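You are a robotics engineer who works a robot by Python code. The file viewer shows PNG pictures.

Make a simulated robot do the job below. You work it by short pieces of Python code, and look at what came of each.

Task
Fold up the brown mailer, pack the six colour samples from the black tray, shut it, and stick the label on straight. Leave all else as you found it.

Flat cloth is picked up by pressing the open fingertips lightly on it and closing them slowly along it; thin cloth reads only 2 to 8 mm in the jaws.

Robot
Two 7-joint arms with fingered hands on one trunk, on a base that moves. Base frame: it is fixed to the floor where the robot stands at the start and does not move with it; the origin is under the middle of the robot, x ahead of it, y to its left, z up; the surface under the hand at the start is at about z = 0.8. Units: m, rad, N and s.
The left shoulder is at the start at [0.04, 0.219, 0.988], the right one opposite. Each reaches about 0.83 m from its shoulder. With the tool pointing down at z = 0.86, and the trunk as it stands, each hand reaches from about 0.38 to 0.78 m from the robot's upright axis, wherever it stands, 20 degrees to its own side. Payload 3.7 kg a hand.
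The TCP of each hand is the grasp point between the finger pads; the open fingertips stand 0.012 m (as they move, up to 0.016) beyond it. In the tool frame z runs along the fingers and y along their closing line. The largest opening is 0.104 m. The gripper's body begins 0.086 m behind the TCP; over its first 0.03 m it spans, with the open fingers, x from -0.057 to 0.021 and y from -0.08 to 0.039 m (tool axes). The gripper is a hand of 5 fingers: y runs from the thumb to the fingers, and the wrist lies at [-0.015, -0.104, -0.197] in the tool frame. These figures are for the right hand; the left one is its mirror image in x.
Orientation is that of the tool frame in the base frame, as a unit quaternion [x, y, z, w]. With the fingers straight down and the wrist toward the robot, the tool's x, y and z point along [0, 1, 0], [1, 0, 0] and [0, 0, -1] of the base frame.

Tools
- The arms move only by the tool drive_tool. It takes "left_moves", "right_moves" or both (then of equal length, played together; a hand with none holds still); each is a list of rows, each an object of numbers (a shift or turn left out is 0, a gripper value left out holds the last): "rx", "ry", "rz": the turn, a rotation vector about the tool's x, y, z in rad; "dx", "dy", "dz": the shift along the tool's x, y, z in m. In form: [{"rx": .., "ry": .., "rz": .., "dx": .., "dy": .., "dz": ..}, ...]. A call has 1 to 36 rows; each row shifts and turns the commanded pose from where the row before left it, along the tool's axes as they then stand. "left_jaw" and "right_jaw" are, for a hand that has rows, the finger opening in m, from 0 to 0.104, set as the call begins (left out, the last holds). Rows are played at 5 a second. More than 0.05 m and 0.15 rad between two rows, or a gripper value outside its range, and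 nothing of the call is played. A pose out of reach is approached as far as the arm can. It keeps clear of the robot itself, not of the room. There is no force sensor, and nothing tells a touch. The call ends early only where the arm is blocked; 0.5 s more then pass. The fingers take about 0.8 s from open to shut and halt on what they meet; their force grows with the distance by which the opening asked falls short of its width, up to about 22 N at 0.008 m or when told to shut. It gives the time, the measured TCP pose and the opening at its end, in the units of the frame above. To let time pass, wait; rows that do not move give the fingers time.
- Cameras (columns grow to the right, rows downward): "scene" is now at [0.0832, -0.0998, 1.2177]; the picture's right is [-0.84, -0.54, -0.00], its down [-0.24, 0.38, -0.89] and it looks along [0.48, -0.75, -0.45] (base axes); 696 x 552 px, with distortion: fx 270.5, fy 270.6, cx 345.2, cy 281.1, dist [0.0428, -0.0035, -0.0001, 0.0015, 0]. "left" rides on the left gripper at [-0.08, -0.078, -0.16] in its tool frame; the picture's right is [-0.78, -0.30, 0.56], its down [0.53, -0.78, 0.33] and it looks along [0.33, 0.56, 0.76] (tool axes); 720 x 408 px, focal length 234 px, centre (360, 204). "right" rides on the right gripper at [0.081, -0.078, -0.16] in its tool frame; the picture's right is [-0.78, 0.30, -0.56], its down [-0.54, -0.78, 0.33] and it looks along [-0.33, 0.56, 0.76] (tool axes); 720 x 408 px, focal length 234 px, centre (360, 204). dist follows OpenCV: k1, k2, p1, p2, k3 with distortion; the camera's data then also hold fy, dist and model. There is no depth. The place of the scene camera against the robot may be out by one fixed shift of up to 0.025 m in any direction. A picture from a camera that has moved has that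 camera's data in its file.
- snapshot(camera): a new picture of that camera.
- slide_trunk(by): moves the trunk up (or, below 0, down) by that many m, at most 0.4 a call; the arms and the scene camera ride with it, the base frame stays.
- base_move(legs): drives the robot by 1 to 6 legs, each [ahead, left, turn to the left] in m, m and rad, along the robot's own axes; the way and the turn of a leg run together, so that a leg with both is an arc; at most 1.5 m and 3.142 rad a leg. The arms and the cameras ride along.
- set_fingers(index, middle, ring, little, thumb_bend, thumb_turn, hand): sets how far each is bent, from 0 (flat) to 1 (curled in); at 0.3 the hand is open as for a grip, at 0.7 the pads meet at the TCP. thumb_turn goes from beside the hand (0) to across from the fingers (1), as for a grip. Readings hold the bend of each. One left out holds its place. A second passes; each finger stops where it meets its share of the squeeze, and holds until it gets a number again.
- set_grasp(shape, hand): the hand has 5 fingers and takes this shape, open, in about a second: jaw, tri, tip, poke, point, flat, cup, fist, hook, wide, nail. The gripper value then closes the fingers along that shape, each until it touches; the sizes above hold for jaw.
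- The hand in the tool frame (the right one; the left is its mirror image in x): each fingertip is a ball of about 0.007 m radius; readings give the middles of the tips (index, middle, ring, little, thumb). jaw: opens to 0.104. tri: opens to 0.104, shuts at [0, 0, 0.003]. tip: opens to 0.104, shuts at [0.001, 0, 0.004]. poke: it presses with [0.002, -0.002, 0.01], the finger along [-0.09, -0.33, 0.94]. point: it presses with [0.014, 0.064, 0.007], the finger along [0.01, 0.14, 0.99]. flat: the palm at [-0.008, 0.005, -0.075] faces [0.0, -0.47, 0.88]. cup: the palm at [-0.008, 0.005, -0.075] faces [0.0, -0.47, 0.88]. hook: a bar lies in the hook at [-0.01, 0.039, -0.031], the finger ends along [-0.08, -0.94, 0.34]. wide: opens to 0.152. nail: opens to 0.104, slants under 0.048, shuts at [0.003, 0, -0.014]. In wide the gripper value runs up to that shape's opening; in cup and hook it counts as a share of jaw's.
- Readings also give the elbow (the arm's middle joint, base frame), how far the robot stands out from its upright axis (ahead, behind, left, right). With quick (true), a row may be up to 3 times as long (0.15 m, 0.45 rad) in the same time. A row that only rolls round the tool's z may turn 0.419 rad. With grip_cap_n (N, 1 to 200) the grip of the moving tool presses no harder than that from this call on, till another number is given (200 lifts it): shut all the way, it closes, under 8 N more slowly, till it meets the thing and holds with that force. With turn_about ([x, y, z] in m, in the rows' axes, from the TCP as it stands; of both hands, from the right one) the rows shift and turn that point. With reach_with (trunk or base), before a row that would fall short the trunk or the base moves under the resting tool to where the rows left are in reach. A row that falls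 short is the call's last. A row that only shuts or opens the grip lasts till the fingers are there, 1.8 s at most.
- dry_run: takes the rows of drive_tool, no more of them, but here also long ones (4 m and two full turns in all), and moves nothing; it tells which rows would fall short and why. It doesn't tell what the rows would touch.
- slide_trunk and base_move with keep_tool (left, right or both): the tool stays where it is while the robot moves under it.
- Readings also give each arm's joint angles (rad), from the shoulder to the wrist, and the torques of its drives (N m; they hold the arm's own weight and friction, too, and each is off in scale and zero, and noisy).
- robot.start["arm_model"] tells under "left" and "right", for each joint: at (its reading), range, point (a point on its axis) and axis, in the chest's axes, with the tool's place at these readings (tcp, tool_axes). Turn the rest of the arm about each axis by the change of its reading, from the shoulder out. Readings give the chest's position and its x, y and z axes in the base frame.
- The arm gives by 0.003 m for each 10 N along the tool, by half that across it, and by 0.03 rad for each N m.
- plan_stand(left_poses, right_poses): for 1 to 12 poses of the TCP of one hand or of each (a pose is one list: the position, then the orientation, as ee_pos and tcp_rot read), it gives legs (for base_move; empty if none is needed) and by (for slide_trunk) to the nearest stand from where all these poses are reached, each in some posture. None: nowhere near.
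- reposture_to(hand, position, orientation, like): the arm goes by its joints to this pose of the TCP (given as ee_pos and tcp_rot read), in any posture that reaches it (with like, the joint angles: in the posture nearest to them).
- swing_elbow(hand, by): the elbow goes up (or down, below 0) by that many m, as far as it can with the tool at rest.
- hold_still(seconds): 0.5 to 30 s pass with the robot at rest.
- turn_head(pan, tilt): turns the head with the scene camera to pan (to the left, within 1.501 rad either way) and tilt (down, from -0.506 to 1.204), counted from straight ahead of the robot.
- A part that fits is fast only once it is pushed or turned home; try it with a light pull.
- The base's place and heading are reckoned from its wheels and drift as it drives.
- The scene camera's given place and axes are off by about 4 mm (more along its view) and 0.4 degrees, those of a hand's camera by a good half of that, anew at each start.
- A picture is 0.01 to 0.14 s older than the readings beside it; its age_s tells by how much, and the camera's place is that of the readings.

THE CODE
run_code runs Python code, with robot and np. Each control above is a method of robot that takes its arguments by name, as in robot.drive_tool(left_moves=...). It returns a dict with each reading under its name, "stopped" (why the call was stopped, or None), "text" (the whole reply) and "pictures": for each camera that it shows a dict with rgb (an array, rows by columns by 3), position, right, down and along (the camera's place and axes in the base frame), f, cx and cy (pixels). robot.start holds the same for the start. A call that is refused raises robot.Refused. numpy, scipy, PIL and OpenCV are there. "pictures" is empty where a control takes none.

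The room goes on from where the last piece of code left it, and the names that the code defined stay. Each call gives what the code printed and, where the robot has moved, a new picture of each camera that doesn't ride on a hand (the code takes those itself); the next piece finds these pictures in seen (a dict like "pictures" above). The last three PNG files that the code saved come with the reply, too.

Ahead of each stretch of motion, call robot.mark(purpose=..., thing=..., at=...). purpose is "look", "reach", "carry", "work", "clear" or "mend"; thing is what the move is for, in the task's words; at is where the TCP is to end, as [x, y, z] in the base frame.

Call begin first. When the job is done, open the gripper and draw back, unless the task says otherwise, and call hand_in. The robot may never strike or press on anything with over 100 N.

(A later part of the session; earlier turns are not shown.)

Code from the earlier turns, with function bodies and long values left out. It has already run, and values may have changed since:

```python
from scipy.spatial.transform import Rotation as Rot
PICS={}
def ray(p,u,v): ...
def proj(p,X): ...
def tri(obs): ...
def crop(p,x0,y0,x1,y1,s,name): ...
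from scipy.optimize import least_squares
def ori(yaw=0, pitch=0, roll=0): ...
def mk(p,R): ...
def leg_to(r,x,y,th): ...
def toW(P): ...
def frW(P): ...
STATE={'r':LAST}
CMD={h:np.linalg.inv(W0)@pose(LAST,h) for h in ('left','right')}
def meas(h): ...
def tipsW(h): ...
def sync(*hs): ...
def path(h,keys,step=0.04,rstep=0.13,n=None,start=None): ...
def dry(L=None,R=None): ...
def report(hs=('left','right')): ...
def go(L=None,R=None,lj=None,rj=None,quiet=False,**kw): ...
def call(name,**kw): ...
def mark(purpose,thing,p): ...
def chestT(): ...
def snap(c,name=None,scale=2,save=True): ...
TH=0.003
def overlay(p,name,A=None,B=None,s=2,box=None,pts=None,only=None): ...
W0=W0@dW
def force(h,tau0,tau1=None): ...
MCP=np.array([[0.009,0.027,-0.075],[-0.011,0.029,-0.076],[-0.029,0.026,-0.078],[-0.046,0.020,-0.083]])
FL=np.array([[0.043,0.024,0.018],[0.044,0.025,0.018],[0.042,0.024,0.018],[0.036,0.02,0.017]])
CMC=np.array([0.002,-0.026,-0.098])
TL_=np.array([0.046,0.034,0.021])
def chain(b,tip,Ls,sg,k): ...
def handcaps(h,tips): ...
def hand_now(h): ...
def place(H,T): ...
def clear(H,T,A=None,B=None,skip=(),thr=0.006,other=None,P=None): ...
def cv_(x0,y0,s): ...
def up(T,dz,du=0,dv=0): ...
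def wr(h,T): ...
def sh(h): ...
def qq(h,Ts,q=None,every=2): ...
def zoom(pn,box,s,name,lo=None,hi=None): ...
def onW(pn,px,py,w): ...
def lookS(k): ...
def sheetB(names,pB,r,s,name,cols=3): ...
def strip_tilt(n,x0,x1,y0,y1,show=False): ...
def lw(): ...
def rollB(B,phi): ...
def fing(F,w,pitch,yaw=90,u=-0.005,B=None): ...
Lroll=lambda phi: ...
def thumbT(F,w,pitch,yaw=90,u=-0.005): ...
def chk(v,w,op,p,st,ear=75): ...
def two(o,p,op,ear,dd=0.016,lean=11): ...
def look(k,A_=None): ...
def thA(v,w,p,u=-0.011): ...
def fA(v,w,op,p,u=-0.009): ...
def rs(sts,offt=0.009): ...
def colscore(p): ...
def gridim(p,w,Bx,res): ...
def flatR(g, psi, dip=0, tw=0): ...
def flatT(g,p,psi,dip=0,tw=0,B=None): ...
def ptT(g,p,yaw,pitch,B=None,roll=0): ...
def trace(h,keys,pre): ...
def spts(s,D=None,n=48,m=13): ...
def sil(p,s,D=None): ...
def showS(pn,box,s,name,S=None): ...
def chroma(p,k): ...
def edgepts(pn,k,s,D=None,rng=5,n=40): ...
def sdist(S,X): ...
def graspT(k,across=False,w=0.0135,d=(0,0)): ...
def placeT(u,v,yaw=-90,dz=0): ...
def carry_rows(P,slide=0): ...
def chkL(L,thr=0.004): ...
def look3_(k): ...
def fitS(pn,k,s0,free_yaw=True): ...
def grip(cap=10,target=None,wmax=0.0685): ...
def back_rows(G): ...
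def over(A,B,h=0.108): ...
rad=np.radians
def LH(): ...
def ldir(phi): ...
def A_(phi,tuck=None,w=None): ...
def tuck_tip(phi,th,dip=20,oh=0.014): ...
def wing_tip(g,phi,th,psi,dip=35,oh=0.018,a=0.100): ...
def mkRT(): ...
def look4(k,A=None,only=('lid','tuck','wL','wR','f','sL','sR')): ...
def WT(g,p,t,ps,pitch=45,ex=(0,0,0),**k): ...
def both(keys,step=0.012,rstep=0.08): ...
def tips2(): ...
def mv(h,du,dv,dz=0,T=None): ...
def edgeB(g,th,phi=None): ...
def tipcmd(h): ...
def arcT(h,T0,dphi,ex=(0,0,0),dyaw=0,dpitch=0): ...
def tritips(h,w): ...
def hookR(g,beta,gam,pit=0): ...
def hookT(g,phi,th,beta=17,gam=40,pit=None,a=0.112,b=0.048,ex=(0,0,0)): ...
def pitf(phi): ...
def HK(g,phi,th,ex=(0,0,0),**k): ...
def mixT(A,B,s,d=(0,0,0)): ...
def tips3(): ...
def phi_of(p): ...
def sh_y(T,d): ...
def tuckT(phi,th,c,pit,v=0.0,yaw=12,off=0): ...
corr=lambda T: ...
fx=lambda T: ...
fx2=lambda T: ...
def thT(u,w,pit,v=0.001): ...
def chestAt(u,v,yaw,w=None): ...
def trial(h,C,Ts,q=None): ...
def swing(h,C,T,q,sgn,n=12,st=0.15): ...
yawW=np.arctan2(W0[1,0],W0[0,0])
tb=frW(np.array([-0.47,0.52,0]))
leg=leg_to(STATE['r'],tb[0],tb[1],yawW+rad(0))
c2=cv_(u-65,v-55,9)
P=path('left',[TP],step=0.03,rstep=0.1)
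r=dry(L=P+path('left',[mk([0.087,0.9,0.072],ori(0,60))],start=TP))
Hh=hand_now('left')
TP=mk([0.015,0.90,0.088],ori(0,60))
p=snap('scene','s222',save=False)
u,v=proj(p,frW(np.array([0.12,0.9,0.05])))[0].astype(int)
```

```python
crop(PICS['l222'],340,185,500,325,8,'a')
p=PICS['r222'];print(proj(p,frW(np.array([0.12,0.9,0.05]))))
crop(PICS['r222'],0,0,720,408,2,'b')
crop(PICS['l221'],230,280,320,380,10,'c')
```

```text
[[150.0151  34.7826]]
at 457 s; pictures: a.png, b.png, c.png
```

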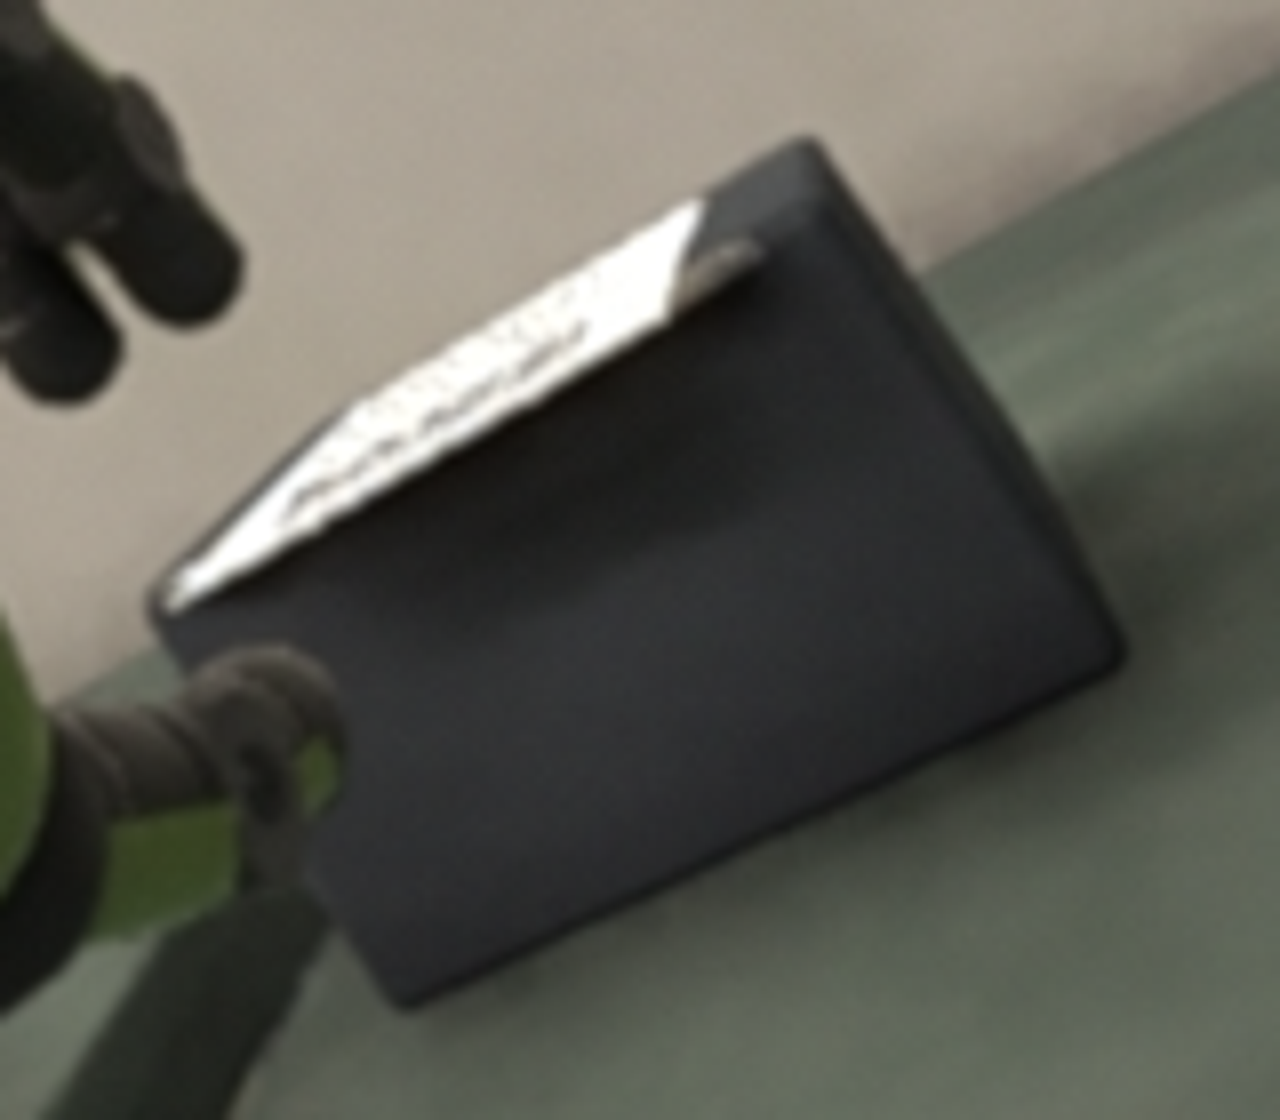

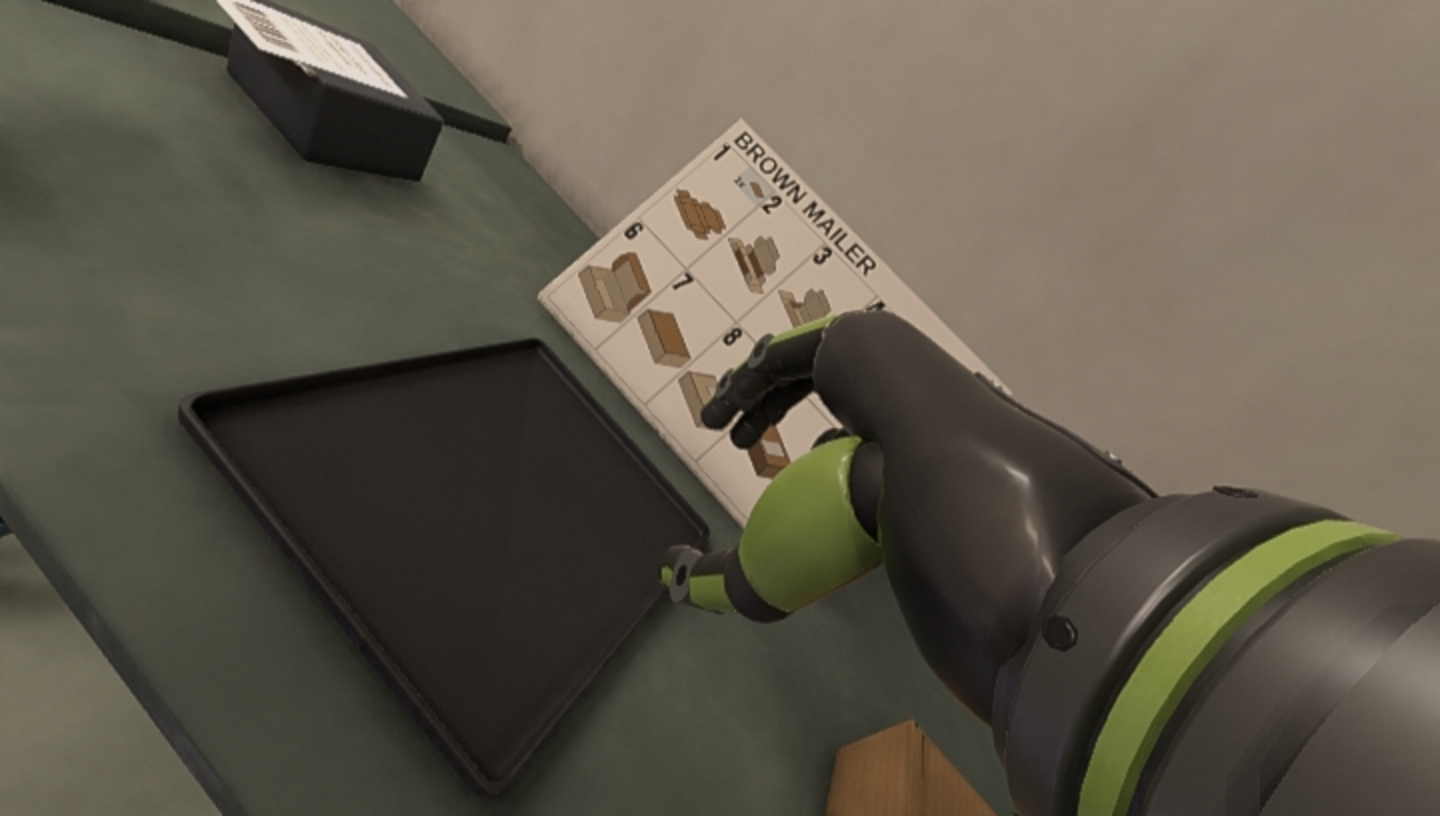

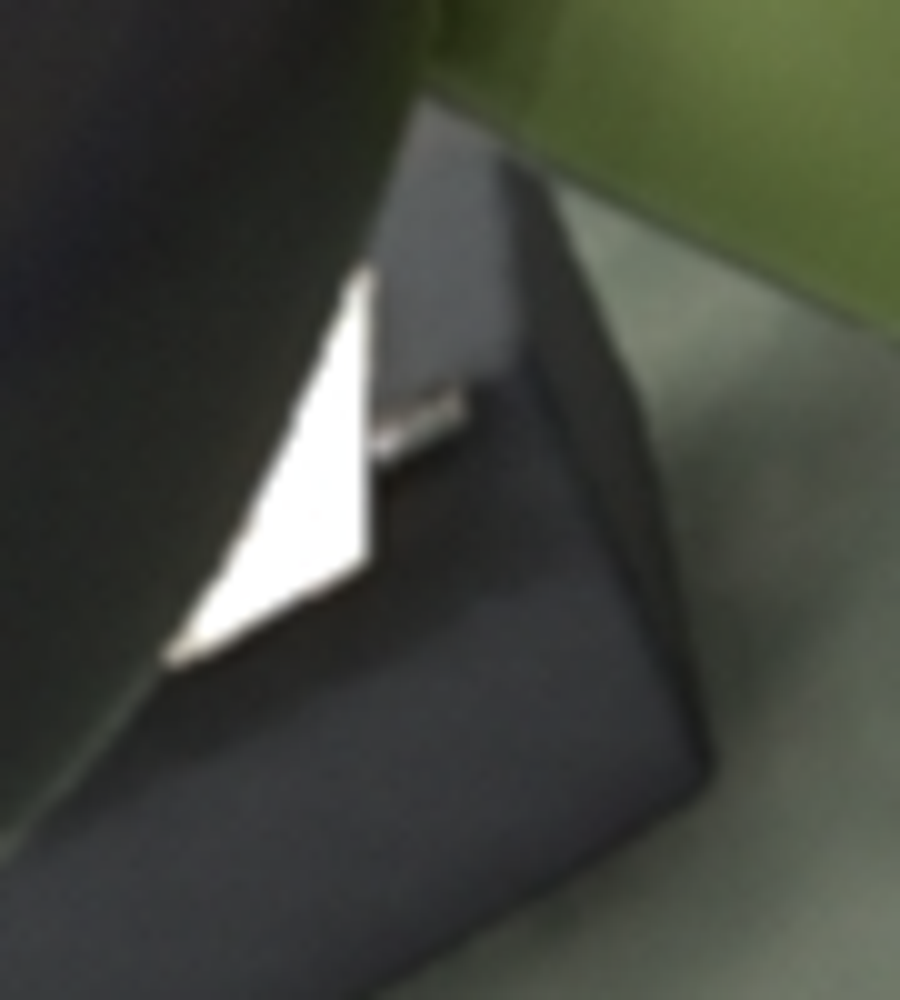

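```python
def labT(x):return mk(x[:3],Rot.from_euler('ZYX',x[3:6],degrees=True).as_matrix())
CORN={'FR':(-1,-1),'FL':(-1,1),'BR':(1,-1),'BL':(1,1)}
def labfit(obs,x0,free,frame=None):
    # x: u,v,w,yaw,pitch,roll,length,width ; obs: (pic,corner or (corner,corner),px,py in 2x)
    x0=np.array(x0,float)
    def f(y):
        x=x0.copy();x[free]=y;out=[]
        for n,k,px,py in obs:
            T=labT(x) if frame is None else frame[n]@labT(x)
            X=lambda k:frW((T@[CORN[k][0]*x[6]/2,CORN[k][1]*x[7]/2,0,1])[:3]);p=PICS[n];uv=np.array([px,py])/2-0.25
            if isinstance(k,tuple):
                o,dd=ray(p,*uv);nn=np.cross(X(k[0])-o,X(k[1])-o);out.append([dd@nn/np.linalg.norm(nn)*p['f']])
            else: out.append(proj(p,X(k))[0]-uv)
        return np.concatenate(out)
    s=least_squares(f,x0[free],x_scale=np.array([.002,.002,.002,1,1,1,.002,.002])[free]);x=x0.copy();x[free]=s.x
    print(x.round(4),'res',s.fun.round(1));return x
cs=cv_(362,261,9);cl=cv_(340,185,8);cl1=cv_(230,280,10)
obs=[('s222','BL',*cs(658,286)),('s222','BR',*cs(877,415)),('s222','FR',*cs(626,584)),('l222','FR',*cl(668,320)),('l222','FL',*cl(168,610)),('l222','BR',*cl(704,199)),('l221','FR',*cl1(370,558)),('r222','BR',408,96)]
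xl=labfit(obs,[0.13,0.9,0.072,0,0,0,0.12,0.08],[0,1,2,3,6,7])
xl2=labfit(obs[3:],[0.13,0.9,0.072,0,0,0,0.12,0.08],[0,1,2,3,6,7])
X1,e=tri([(PICS['l222'],*(np.array(cl(760,248))/2-0.25)),(PICS['l221'],*(np.array(cl1(468,410))/2-0.25)),(PICS['s222'],*(np.array(cs(728,566))/2-0.25))]);print('peel edge end',toW(X1).round(4),e)
print(onW('l222',*cl(1122,672),-0.002).round(4),onW('l222',*cl(403,1010),-0.002).round(4))
print(tipsW('left').round(4))
```

```text
[0.128  0.8995 0.074  1.9231 0.     0.     0.1179 0.0781] res [-1.7  1.  -1.4  0.9 -2.2  1.1  0.2 -1.2  0.2 -0.4 -0.2  0.5 -1.5 -0.8
  1.4  2. ]
[0.1238 0.8984 0.0744 2.2011 0.     0.     0.1185 0.0772] res [ 0.4 -1.2 -0.  -0.1 -0.3  0.5 -1.   0.5 -0.4  1.3]
peel edge end [0.1086 0.8487 0.0688] [0.0020901776046770753, 0.003710505562556604, 0.0019248052684071014]
[ 0.1078  0.8413 -0.002 ] [ 0.1077  0.9596 -0.002 ]
[[ 0.0283  0.8894  0.1077]
 [ 0.0281  0.9085  0.1069]
 [-0.0399  0.9243  0.1113]
 [-0.0462  0.9351  0.1121]
 [ 0.0024  0.8989  0.0662]]
at 457 s; pictures: none, as the robot has not moved
```

```python
TG=mk([0.083,0.898,0.0755],ori(2,62))
Hh=handcaps('left',tritips('left',0.034));Hc=handcaps('left',tritips('left',0.001))
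def labpanel(T,L=0.118,Wd=0.078):return {'label':(T@mk([0,0,-TH/2],np.eye(3)),np.array([[x*L/2,y*Wd/2,0,1] for x,y in ((-1,-1),(1,-1),(1,1),(-1,1))])@T.T[:,:3])}
P=path('left',[mk([0.05,0.899,0.077],ori(2,62)),TG],step=0.015,rstep=0.08)
print(clear(Hh,TG,P=labpanel(labT(xl2)),thr=0.02),clear(Hc,TG,P=labpanel(labT(xl2)),thr=0.02),wr('left',TG))
mark('reach','label',TG[:3,3])
go(L=P)
snap('scene','s223',save=False);snap('left','l223',save=False);snap('right','r223',save=False)
crop(PICS['l223'],300,150,500,330,6,'a');zoom('s223',(362,261,492,371),9,'b');crop(PICS['r223'],60,0,240,110,7,'c')
```

```text
{'i2-label': 12, 'm2-label': 12, 'r1-label': 14, 'r2-label': 15, 't1-label': 4, 't2-label': 7} {'i1-label': 13, 'i2-label': -2, 'm1-label': 13, 'm2-label': -2, 'r1-label': 14, 'r2-label': 15, 't1-label': -8, 't2-label': -6} [-0.1402  0.9052  0.0762]
left pos [0.0828 0.8983 0.077 ] err mm [-0.2  0.3  1.5] rot 0.007 w 0.0357 q [-0.08  0.5   0.15  1.79  0.24 -0.03  0.27] elb [-0.43  0.89  0.04]
   tips [[98.2, 889.1, 96.1], [97.4, 908.2, 95.4], [28.7, 921.6, 97.7], [22.1, 932.1, 98.3], [73.4, 897.9, 53.8]]
at 459 s; pictures: scene, a.png, b.png, c.png
```

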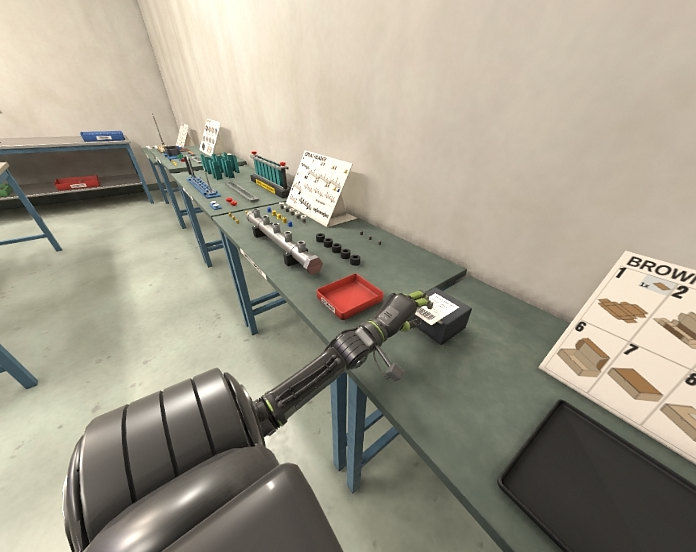

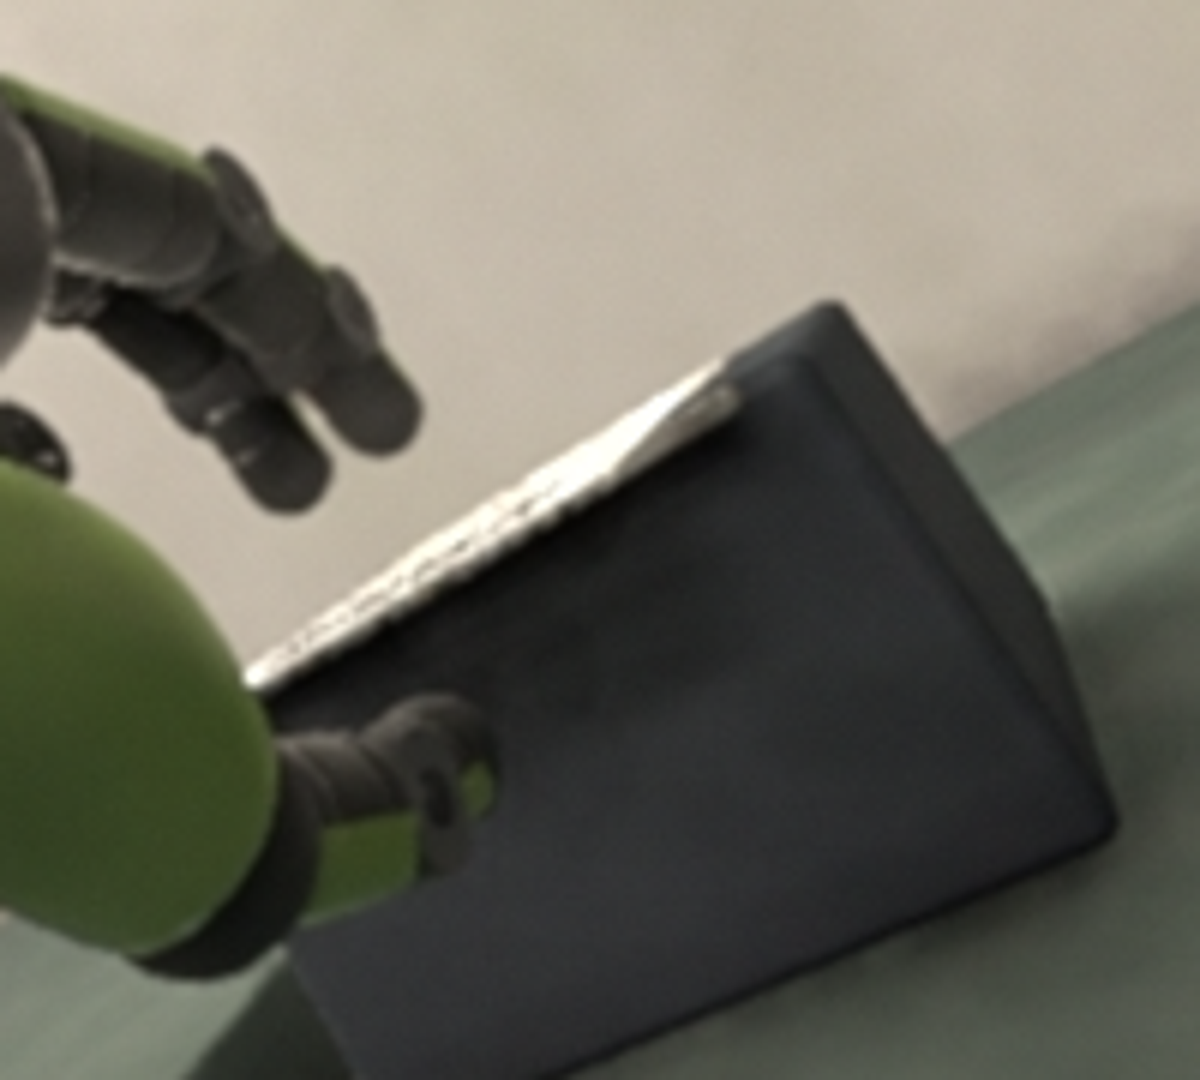

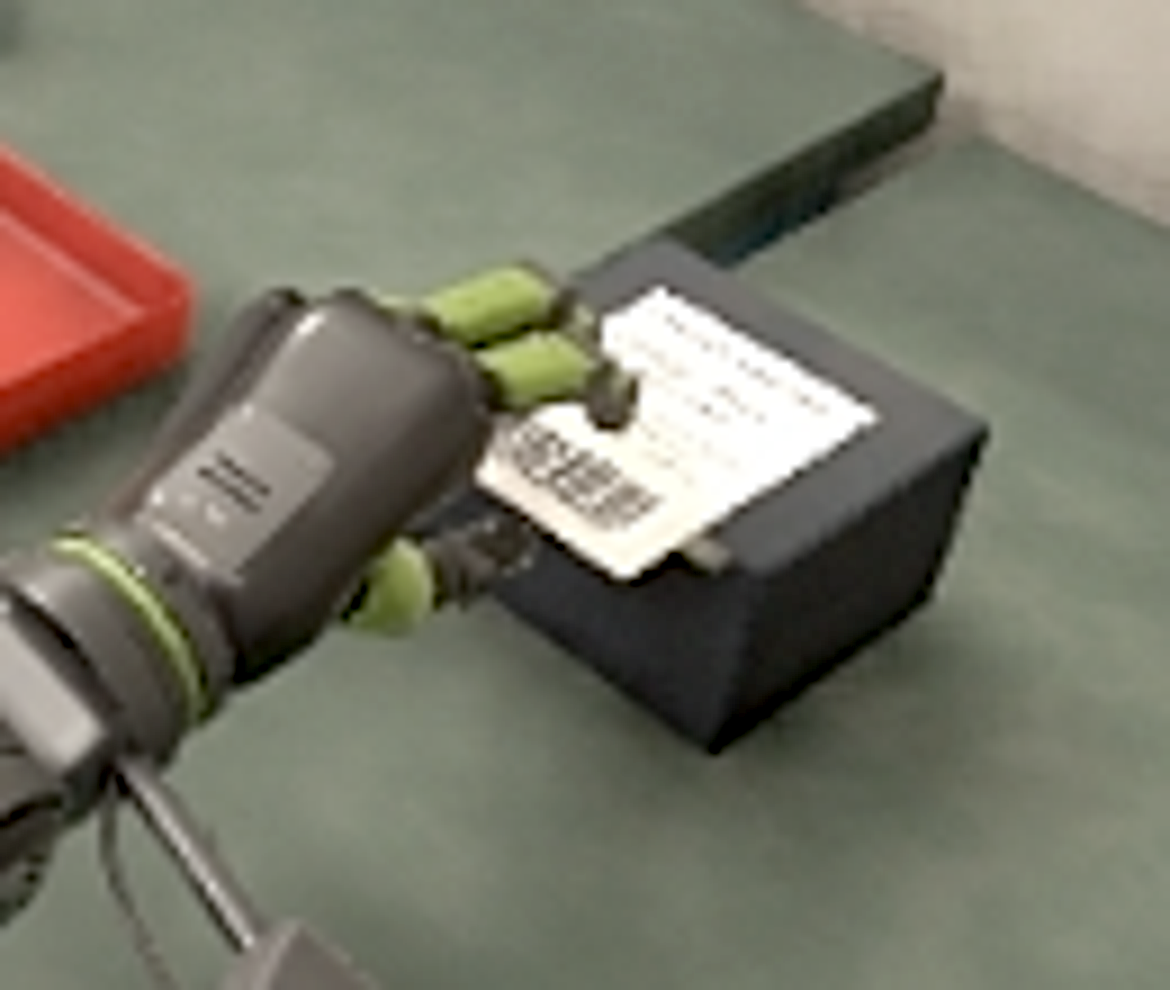

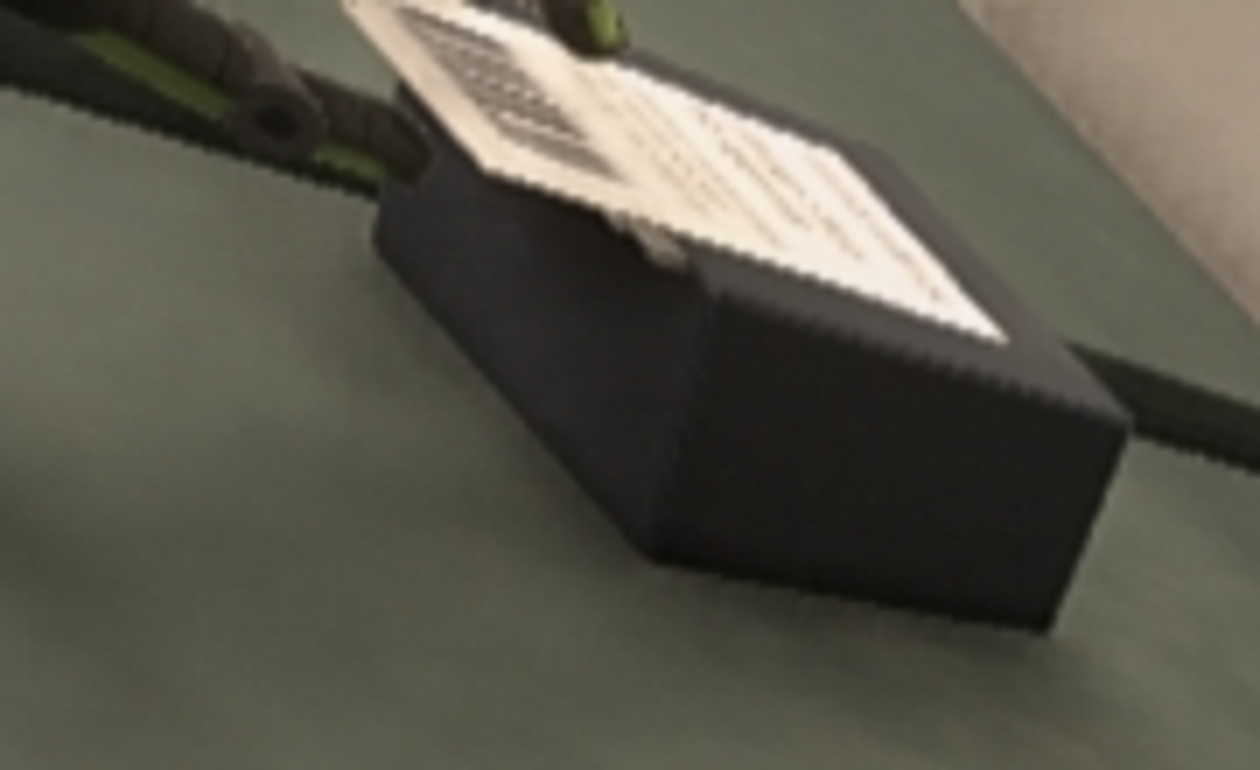

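```python
print(TL_,CMC)
for w in (0.034,0.016,0.001):
    t=tritips('right',w);J=chain(CMC,t[4],TL_,-1,2.0);d=J[3]-J[2];print(w,np.round(J,4).tolist(),'distal dir deg from z',np.degrees(np.arctan2(d[1],d[2])).round(1))
    J=chain(MCP[0],t[0],FL[0],1,0.7);d=J[3]-J[2];print('  index',np.degrees(np.arctan2(d[1],d[2])).round(1))
cl3=cv_(300,150,6);cr3=cv_(60,0,7)
obs2=[('l222','FR',*cl(668,320)),('l222','FL',*cl(168,610)),('l222','BR',*cl(704,199)),('l221','FR',*cl1(370,558)),('l223','BR',*cl3(724,360)),('l223','FR',*cl3(612,476)),('r223','FR',*cr3(483,170)),('r223','BR',*cr3(1008,342)),('r223','BL',*cr3(832,150))]
xl3=labfit(obs2,xl2,[0,1,2,3,6,7]);print('front edge',xl3[0]-xl3[6]/2)
for n in ('l223','r223'):
    overlay(PICS[n],'a' if n[0]=='l' else 'b',s=6,box=(300,150,500,330) if n[0]=='l' else (40,0,240,110),only=(),pts=np.vstack([tipsW('left')[[0,1,4]],(meas('left')@np.c_[chain(CMC,tritips('right',0.0357)[4],TL_,-1,2.0)*np.array([-1,1,1]),np.ones(4)].T).T[:,:3]]))
```

```text
[0.046 0.034 0.021] [ 0.002 -0.026 -0.098]
0.034 [[0.002, -0.026, -0.098], [0.001, -0.0253, -0.052], [0.0003, -0.0248, -0.0179], [-0.0002, -0.0245, 0.0031]] distal dir deg from z 0.9
  index -35.0
0.016 [[0.002, -0.026, -0.098], [0.001, -0.0212, -0.052], [0.0003, -0.0177, -0.0179], [-0.0002, -0.0155, 0.0031]] distal dir deg from z 5.9
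  index -39.1
0.001 [[0.002, -0.026, -0.098], [0.001, -0.0178, -0.052], [0.0003, -0.0117, -0.0179], [-0.0002, -0.008, 0.0031]] distal dir deg from z 10.1
  index -39.7
[0.1256 0.8994 0.0735 1.9029 0.     0.     0.1171 0.078 ] res [ 0.3 -0.4 -0.1  0.6 -0.1  1.  -1.4  0.5  0.2  0.3 -0.  -1.7 -0.1  0.2
 -0.3  0.7 -0.2  1.1]
front edge 0.06706225234876928
at 459 s; pictures: a.png, b.png
```

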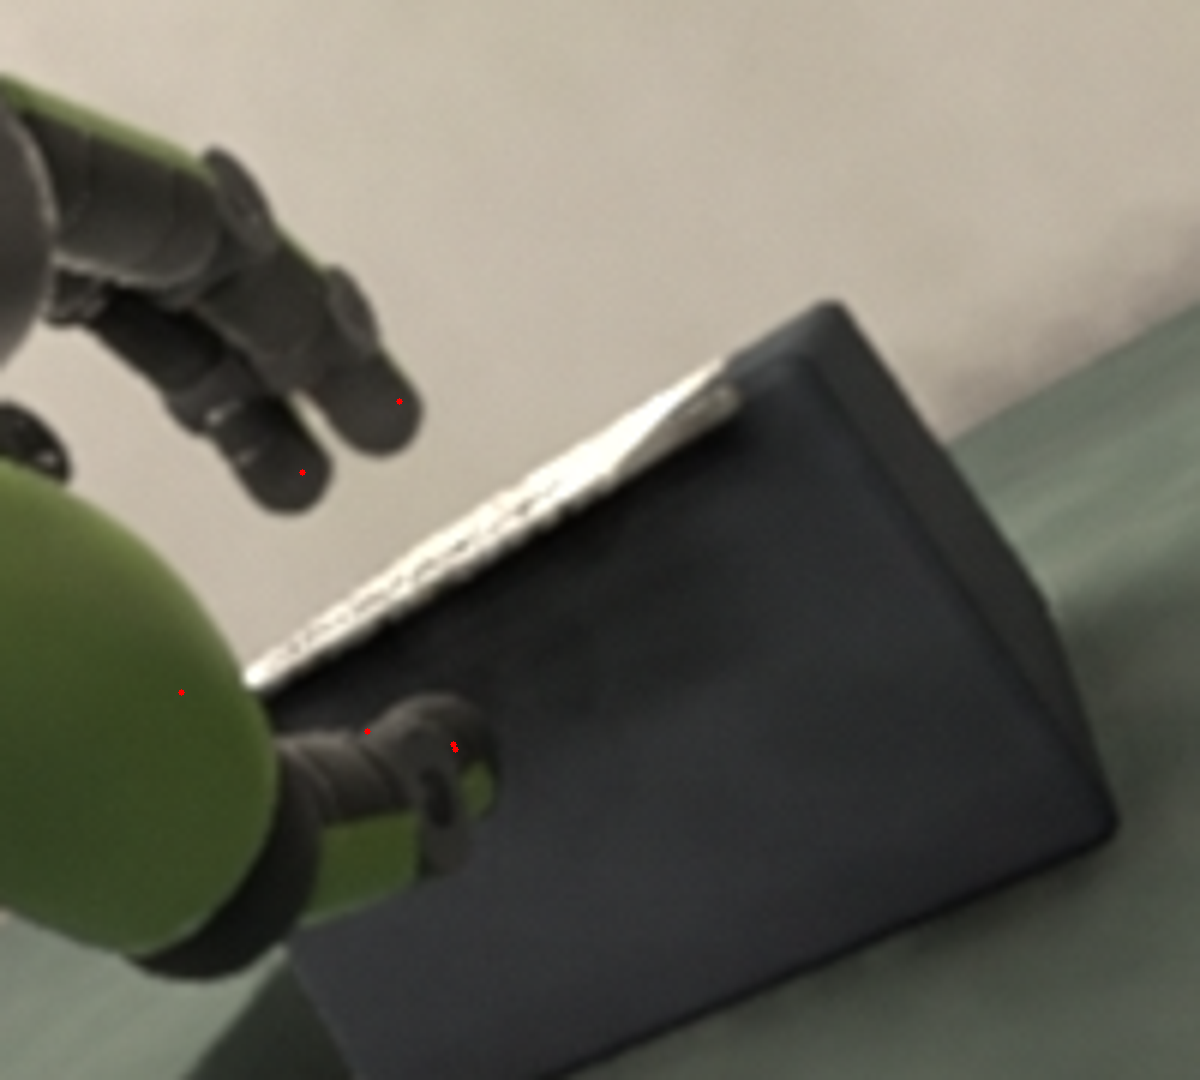

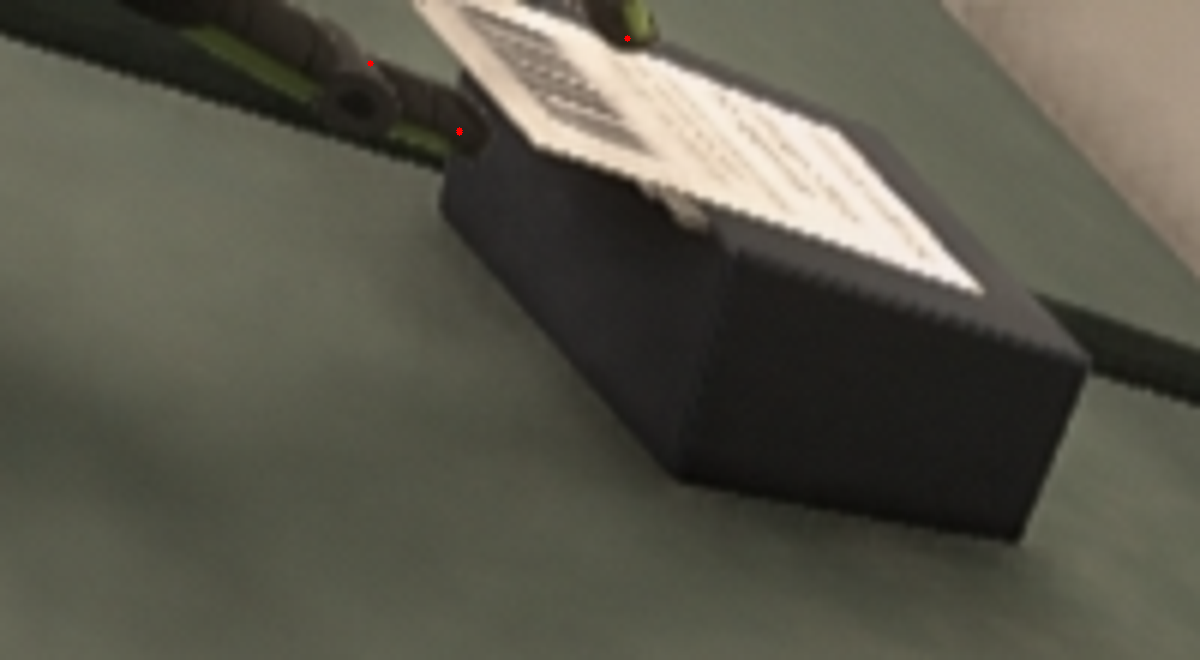

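```python
mark('reach','label',TG[:3,3])
w=grip(cap=8,wmax=0.006)
report(['left'])
snap('scene','s224',save=False);snap('left','l224',save=False);snap('right','r224',save=False)
crop(PICS['l224'],300,150,500,330,6,'a');zoom('s224',(362,261,492,371),9,'b');crop(PICS['r224'],40,0,240,110,6,'c')
```

```text
grip 0.0033 [[-0.0089, 0.0043, 0.0036], [0.0093, 0.0043, 0.0045], [0.0002, -0.0118, 0.0022]] 461.6
left pos [0.0816 0.8986 0.0776] err mm [-1.4  0.6  2.1] rot 0.008 w 0.0033 q [-0.08  0.51  0.15  1.79  0.24 -0.02  0.27] elb [-0.43  0.89  0.04]
   tips [[87.1, 889.9, 79.7], [87.3, 908.1, 79.4], [22.6, 920.7, 100.7], [16.8, 931.2, 103.2], [78.1, 898.8, 66.1]]
at 462 s; pictures: scene, a.png, b.png, c.png
```

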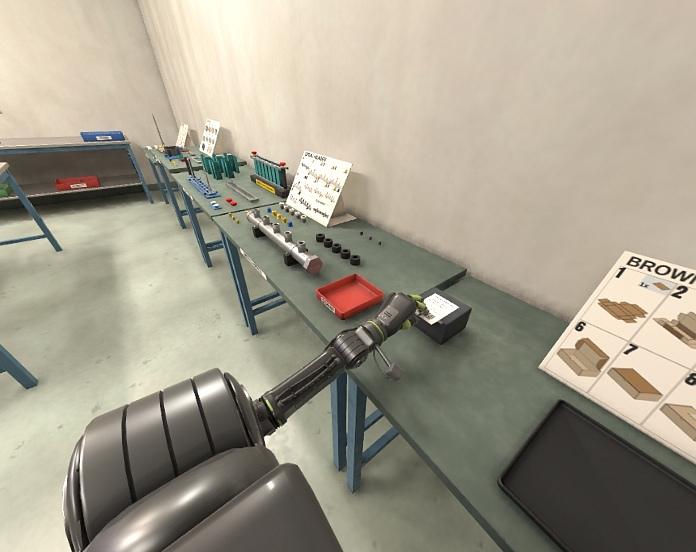

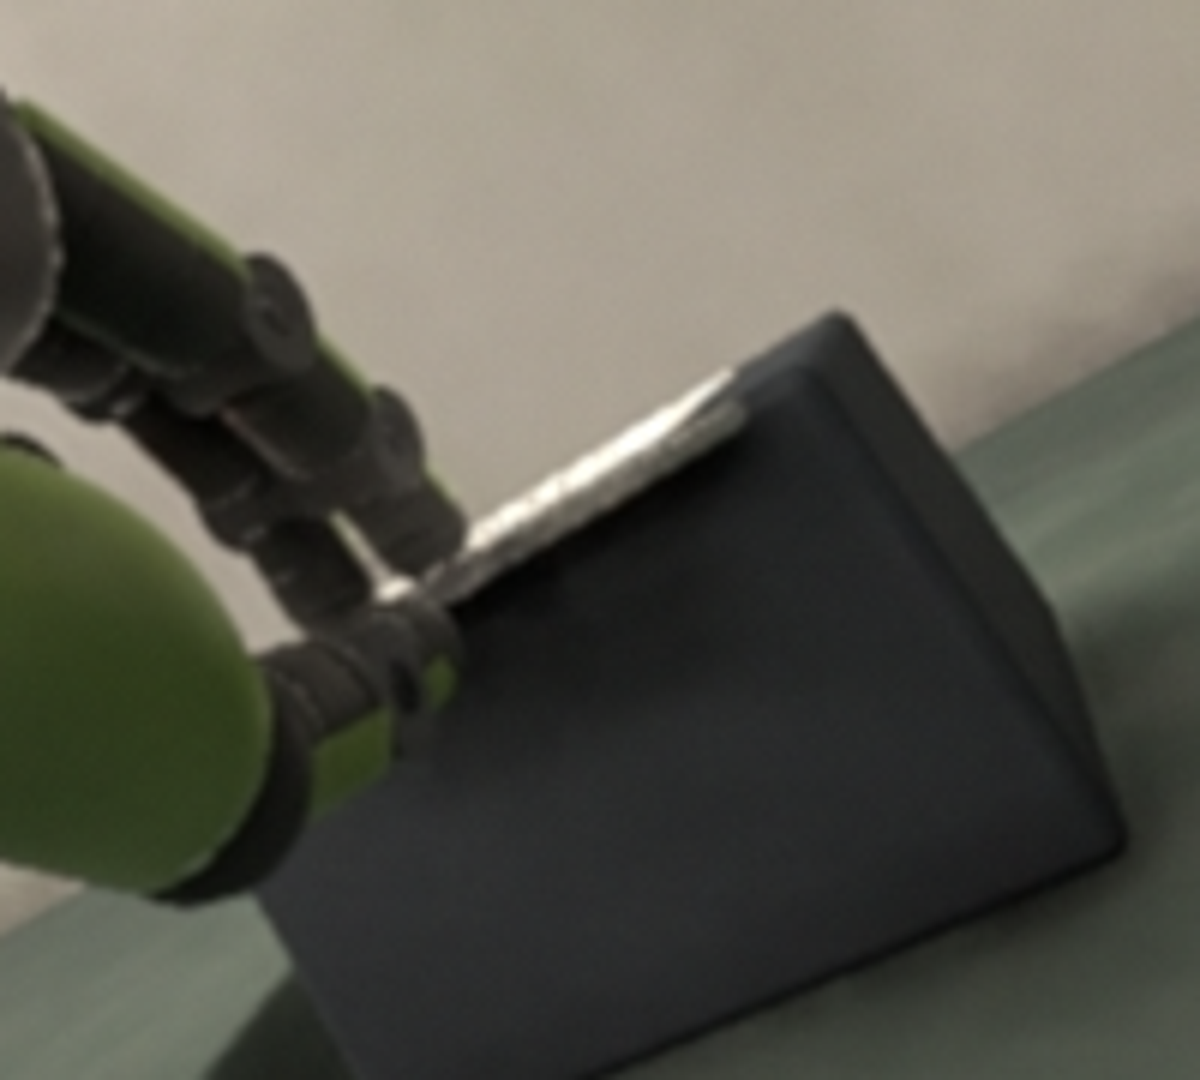

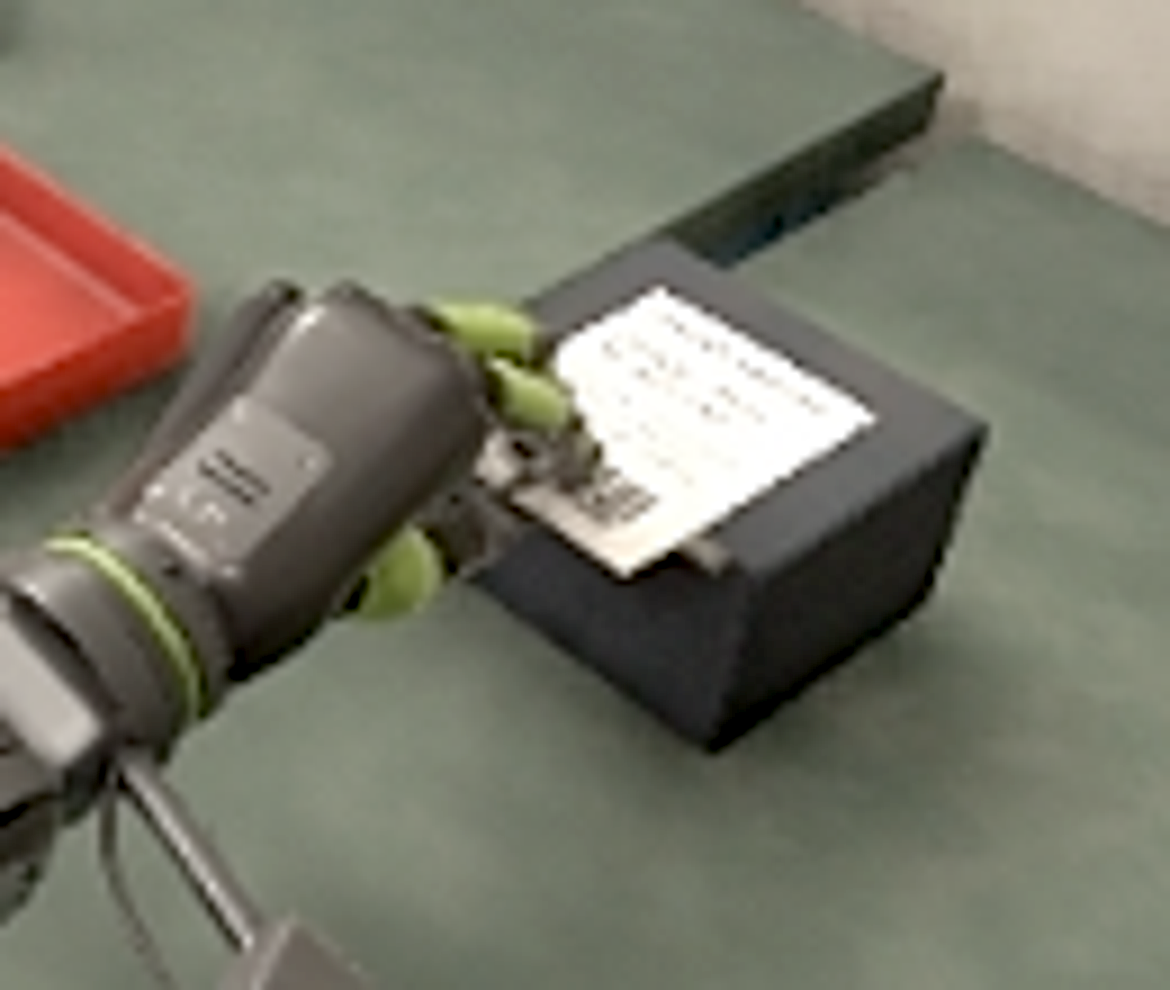

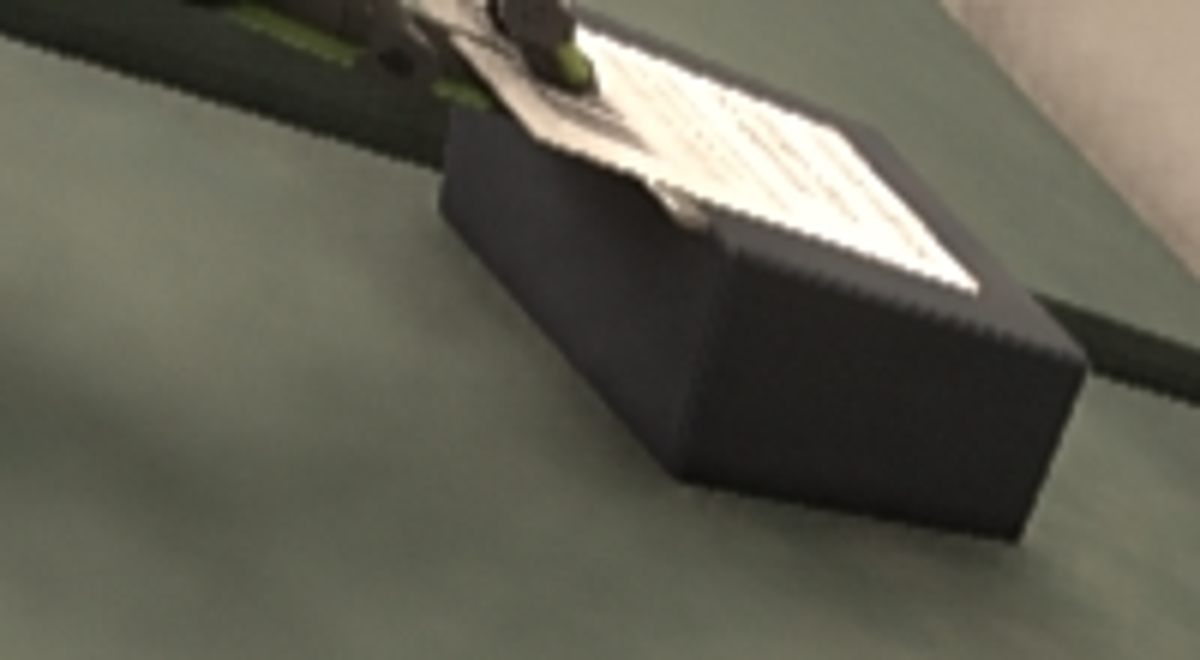

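```python
tau0=list(STATE['r']['left_joint torques'])
K=up(CMD['left'],0.026,-0.012)
mark('carry','label',K[:3,3])
go(L=path('left',[K],step=0.006))
print(force('left',tau0).round(1),STATE['r']['left_fingertips'])
snap('scene','s225',save=False);snap('left','l225',save=False);snap('right','r225',save=False)
crop(PICS['l225'],300,150,500,330,6,'a');zoom('s225',(362,251,492,361),9,'b');crop(PICS['r225'],40,0,240,110,6,'c')
```

```text
left pos [0.0694 0.8992 0.1019] err mm [-1.6  1.2  0.4] rot 0.007 w 0.0011 q [-0.11  0.53  0.19  1.88  0.26 -0.1   0.28] elb [-0.44  0.89  0.04]
   tips [[73.4, 891.0, 101.7], [71.9, 908.1, 101.8], [7.8, 921.7, 129.8], [2.2, 934.3, 130.3], [66.6, 899.6, 92.4]]
[ 0.3 -0.2  3.7] [[-0.0084, 0.0016, 0.0033], [0.0088, 0.0012, 0.0025], [0.0248, -0.0042, -0.0667], [0.0376, -0.0062, -0.0714], [0.0004, -0.0097, 0.002]]
at 463 s; pictures: scene, a.png, b.png, c.png
```

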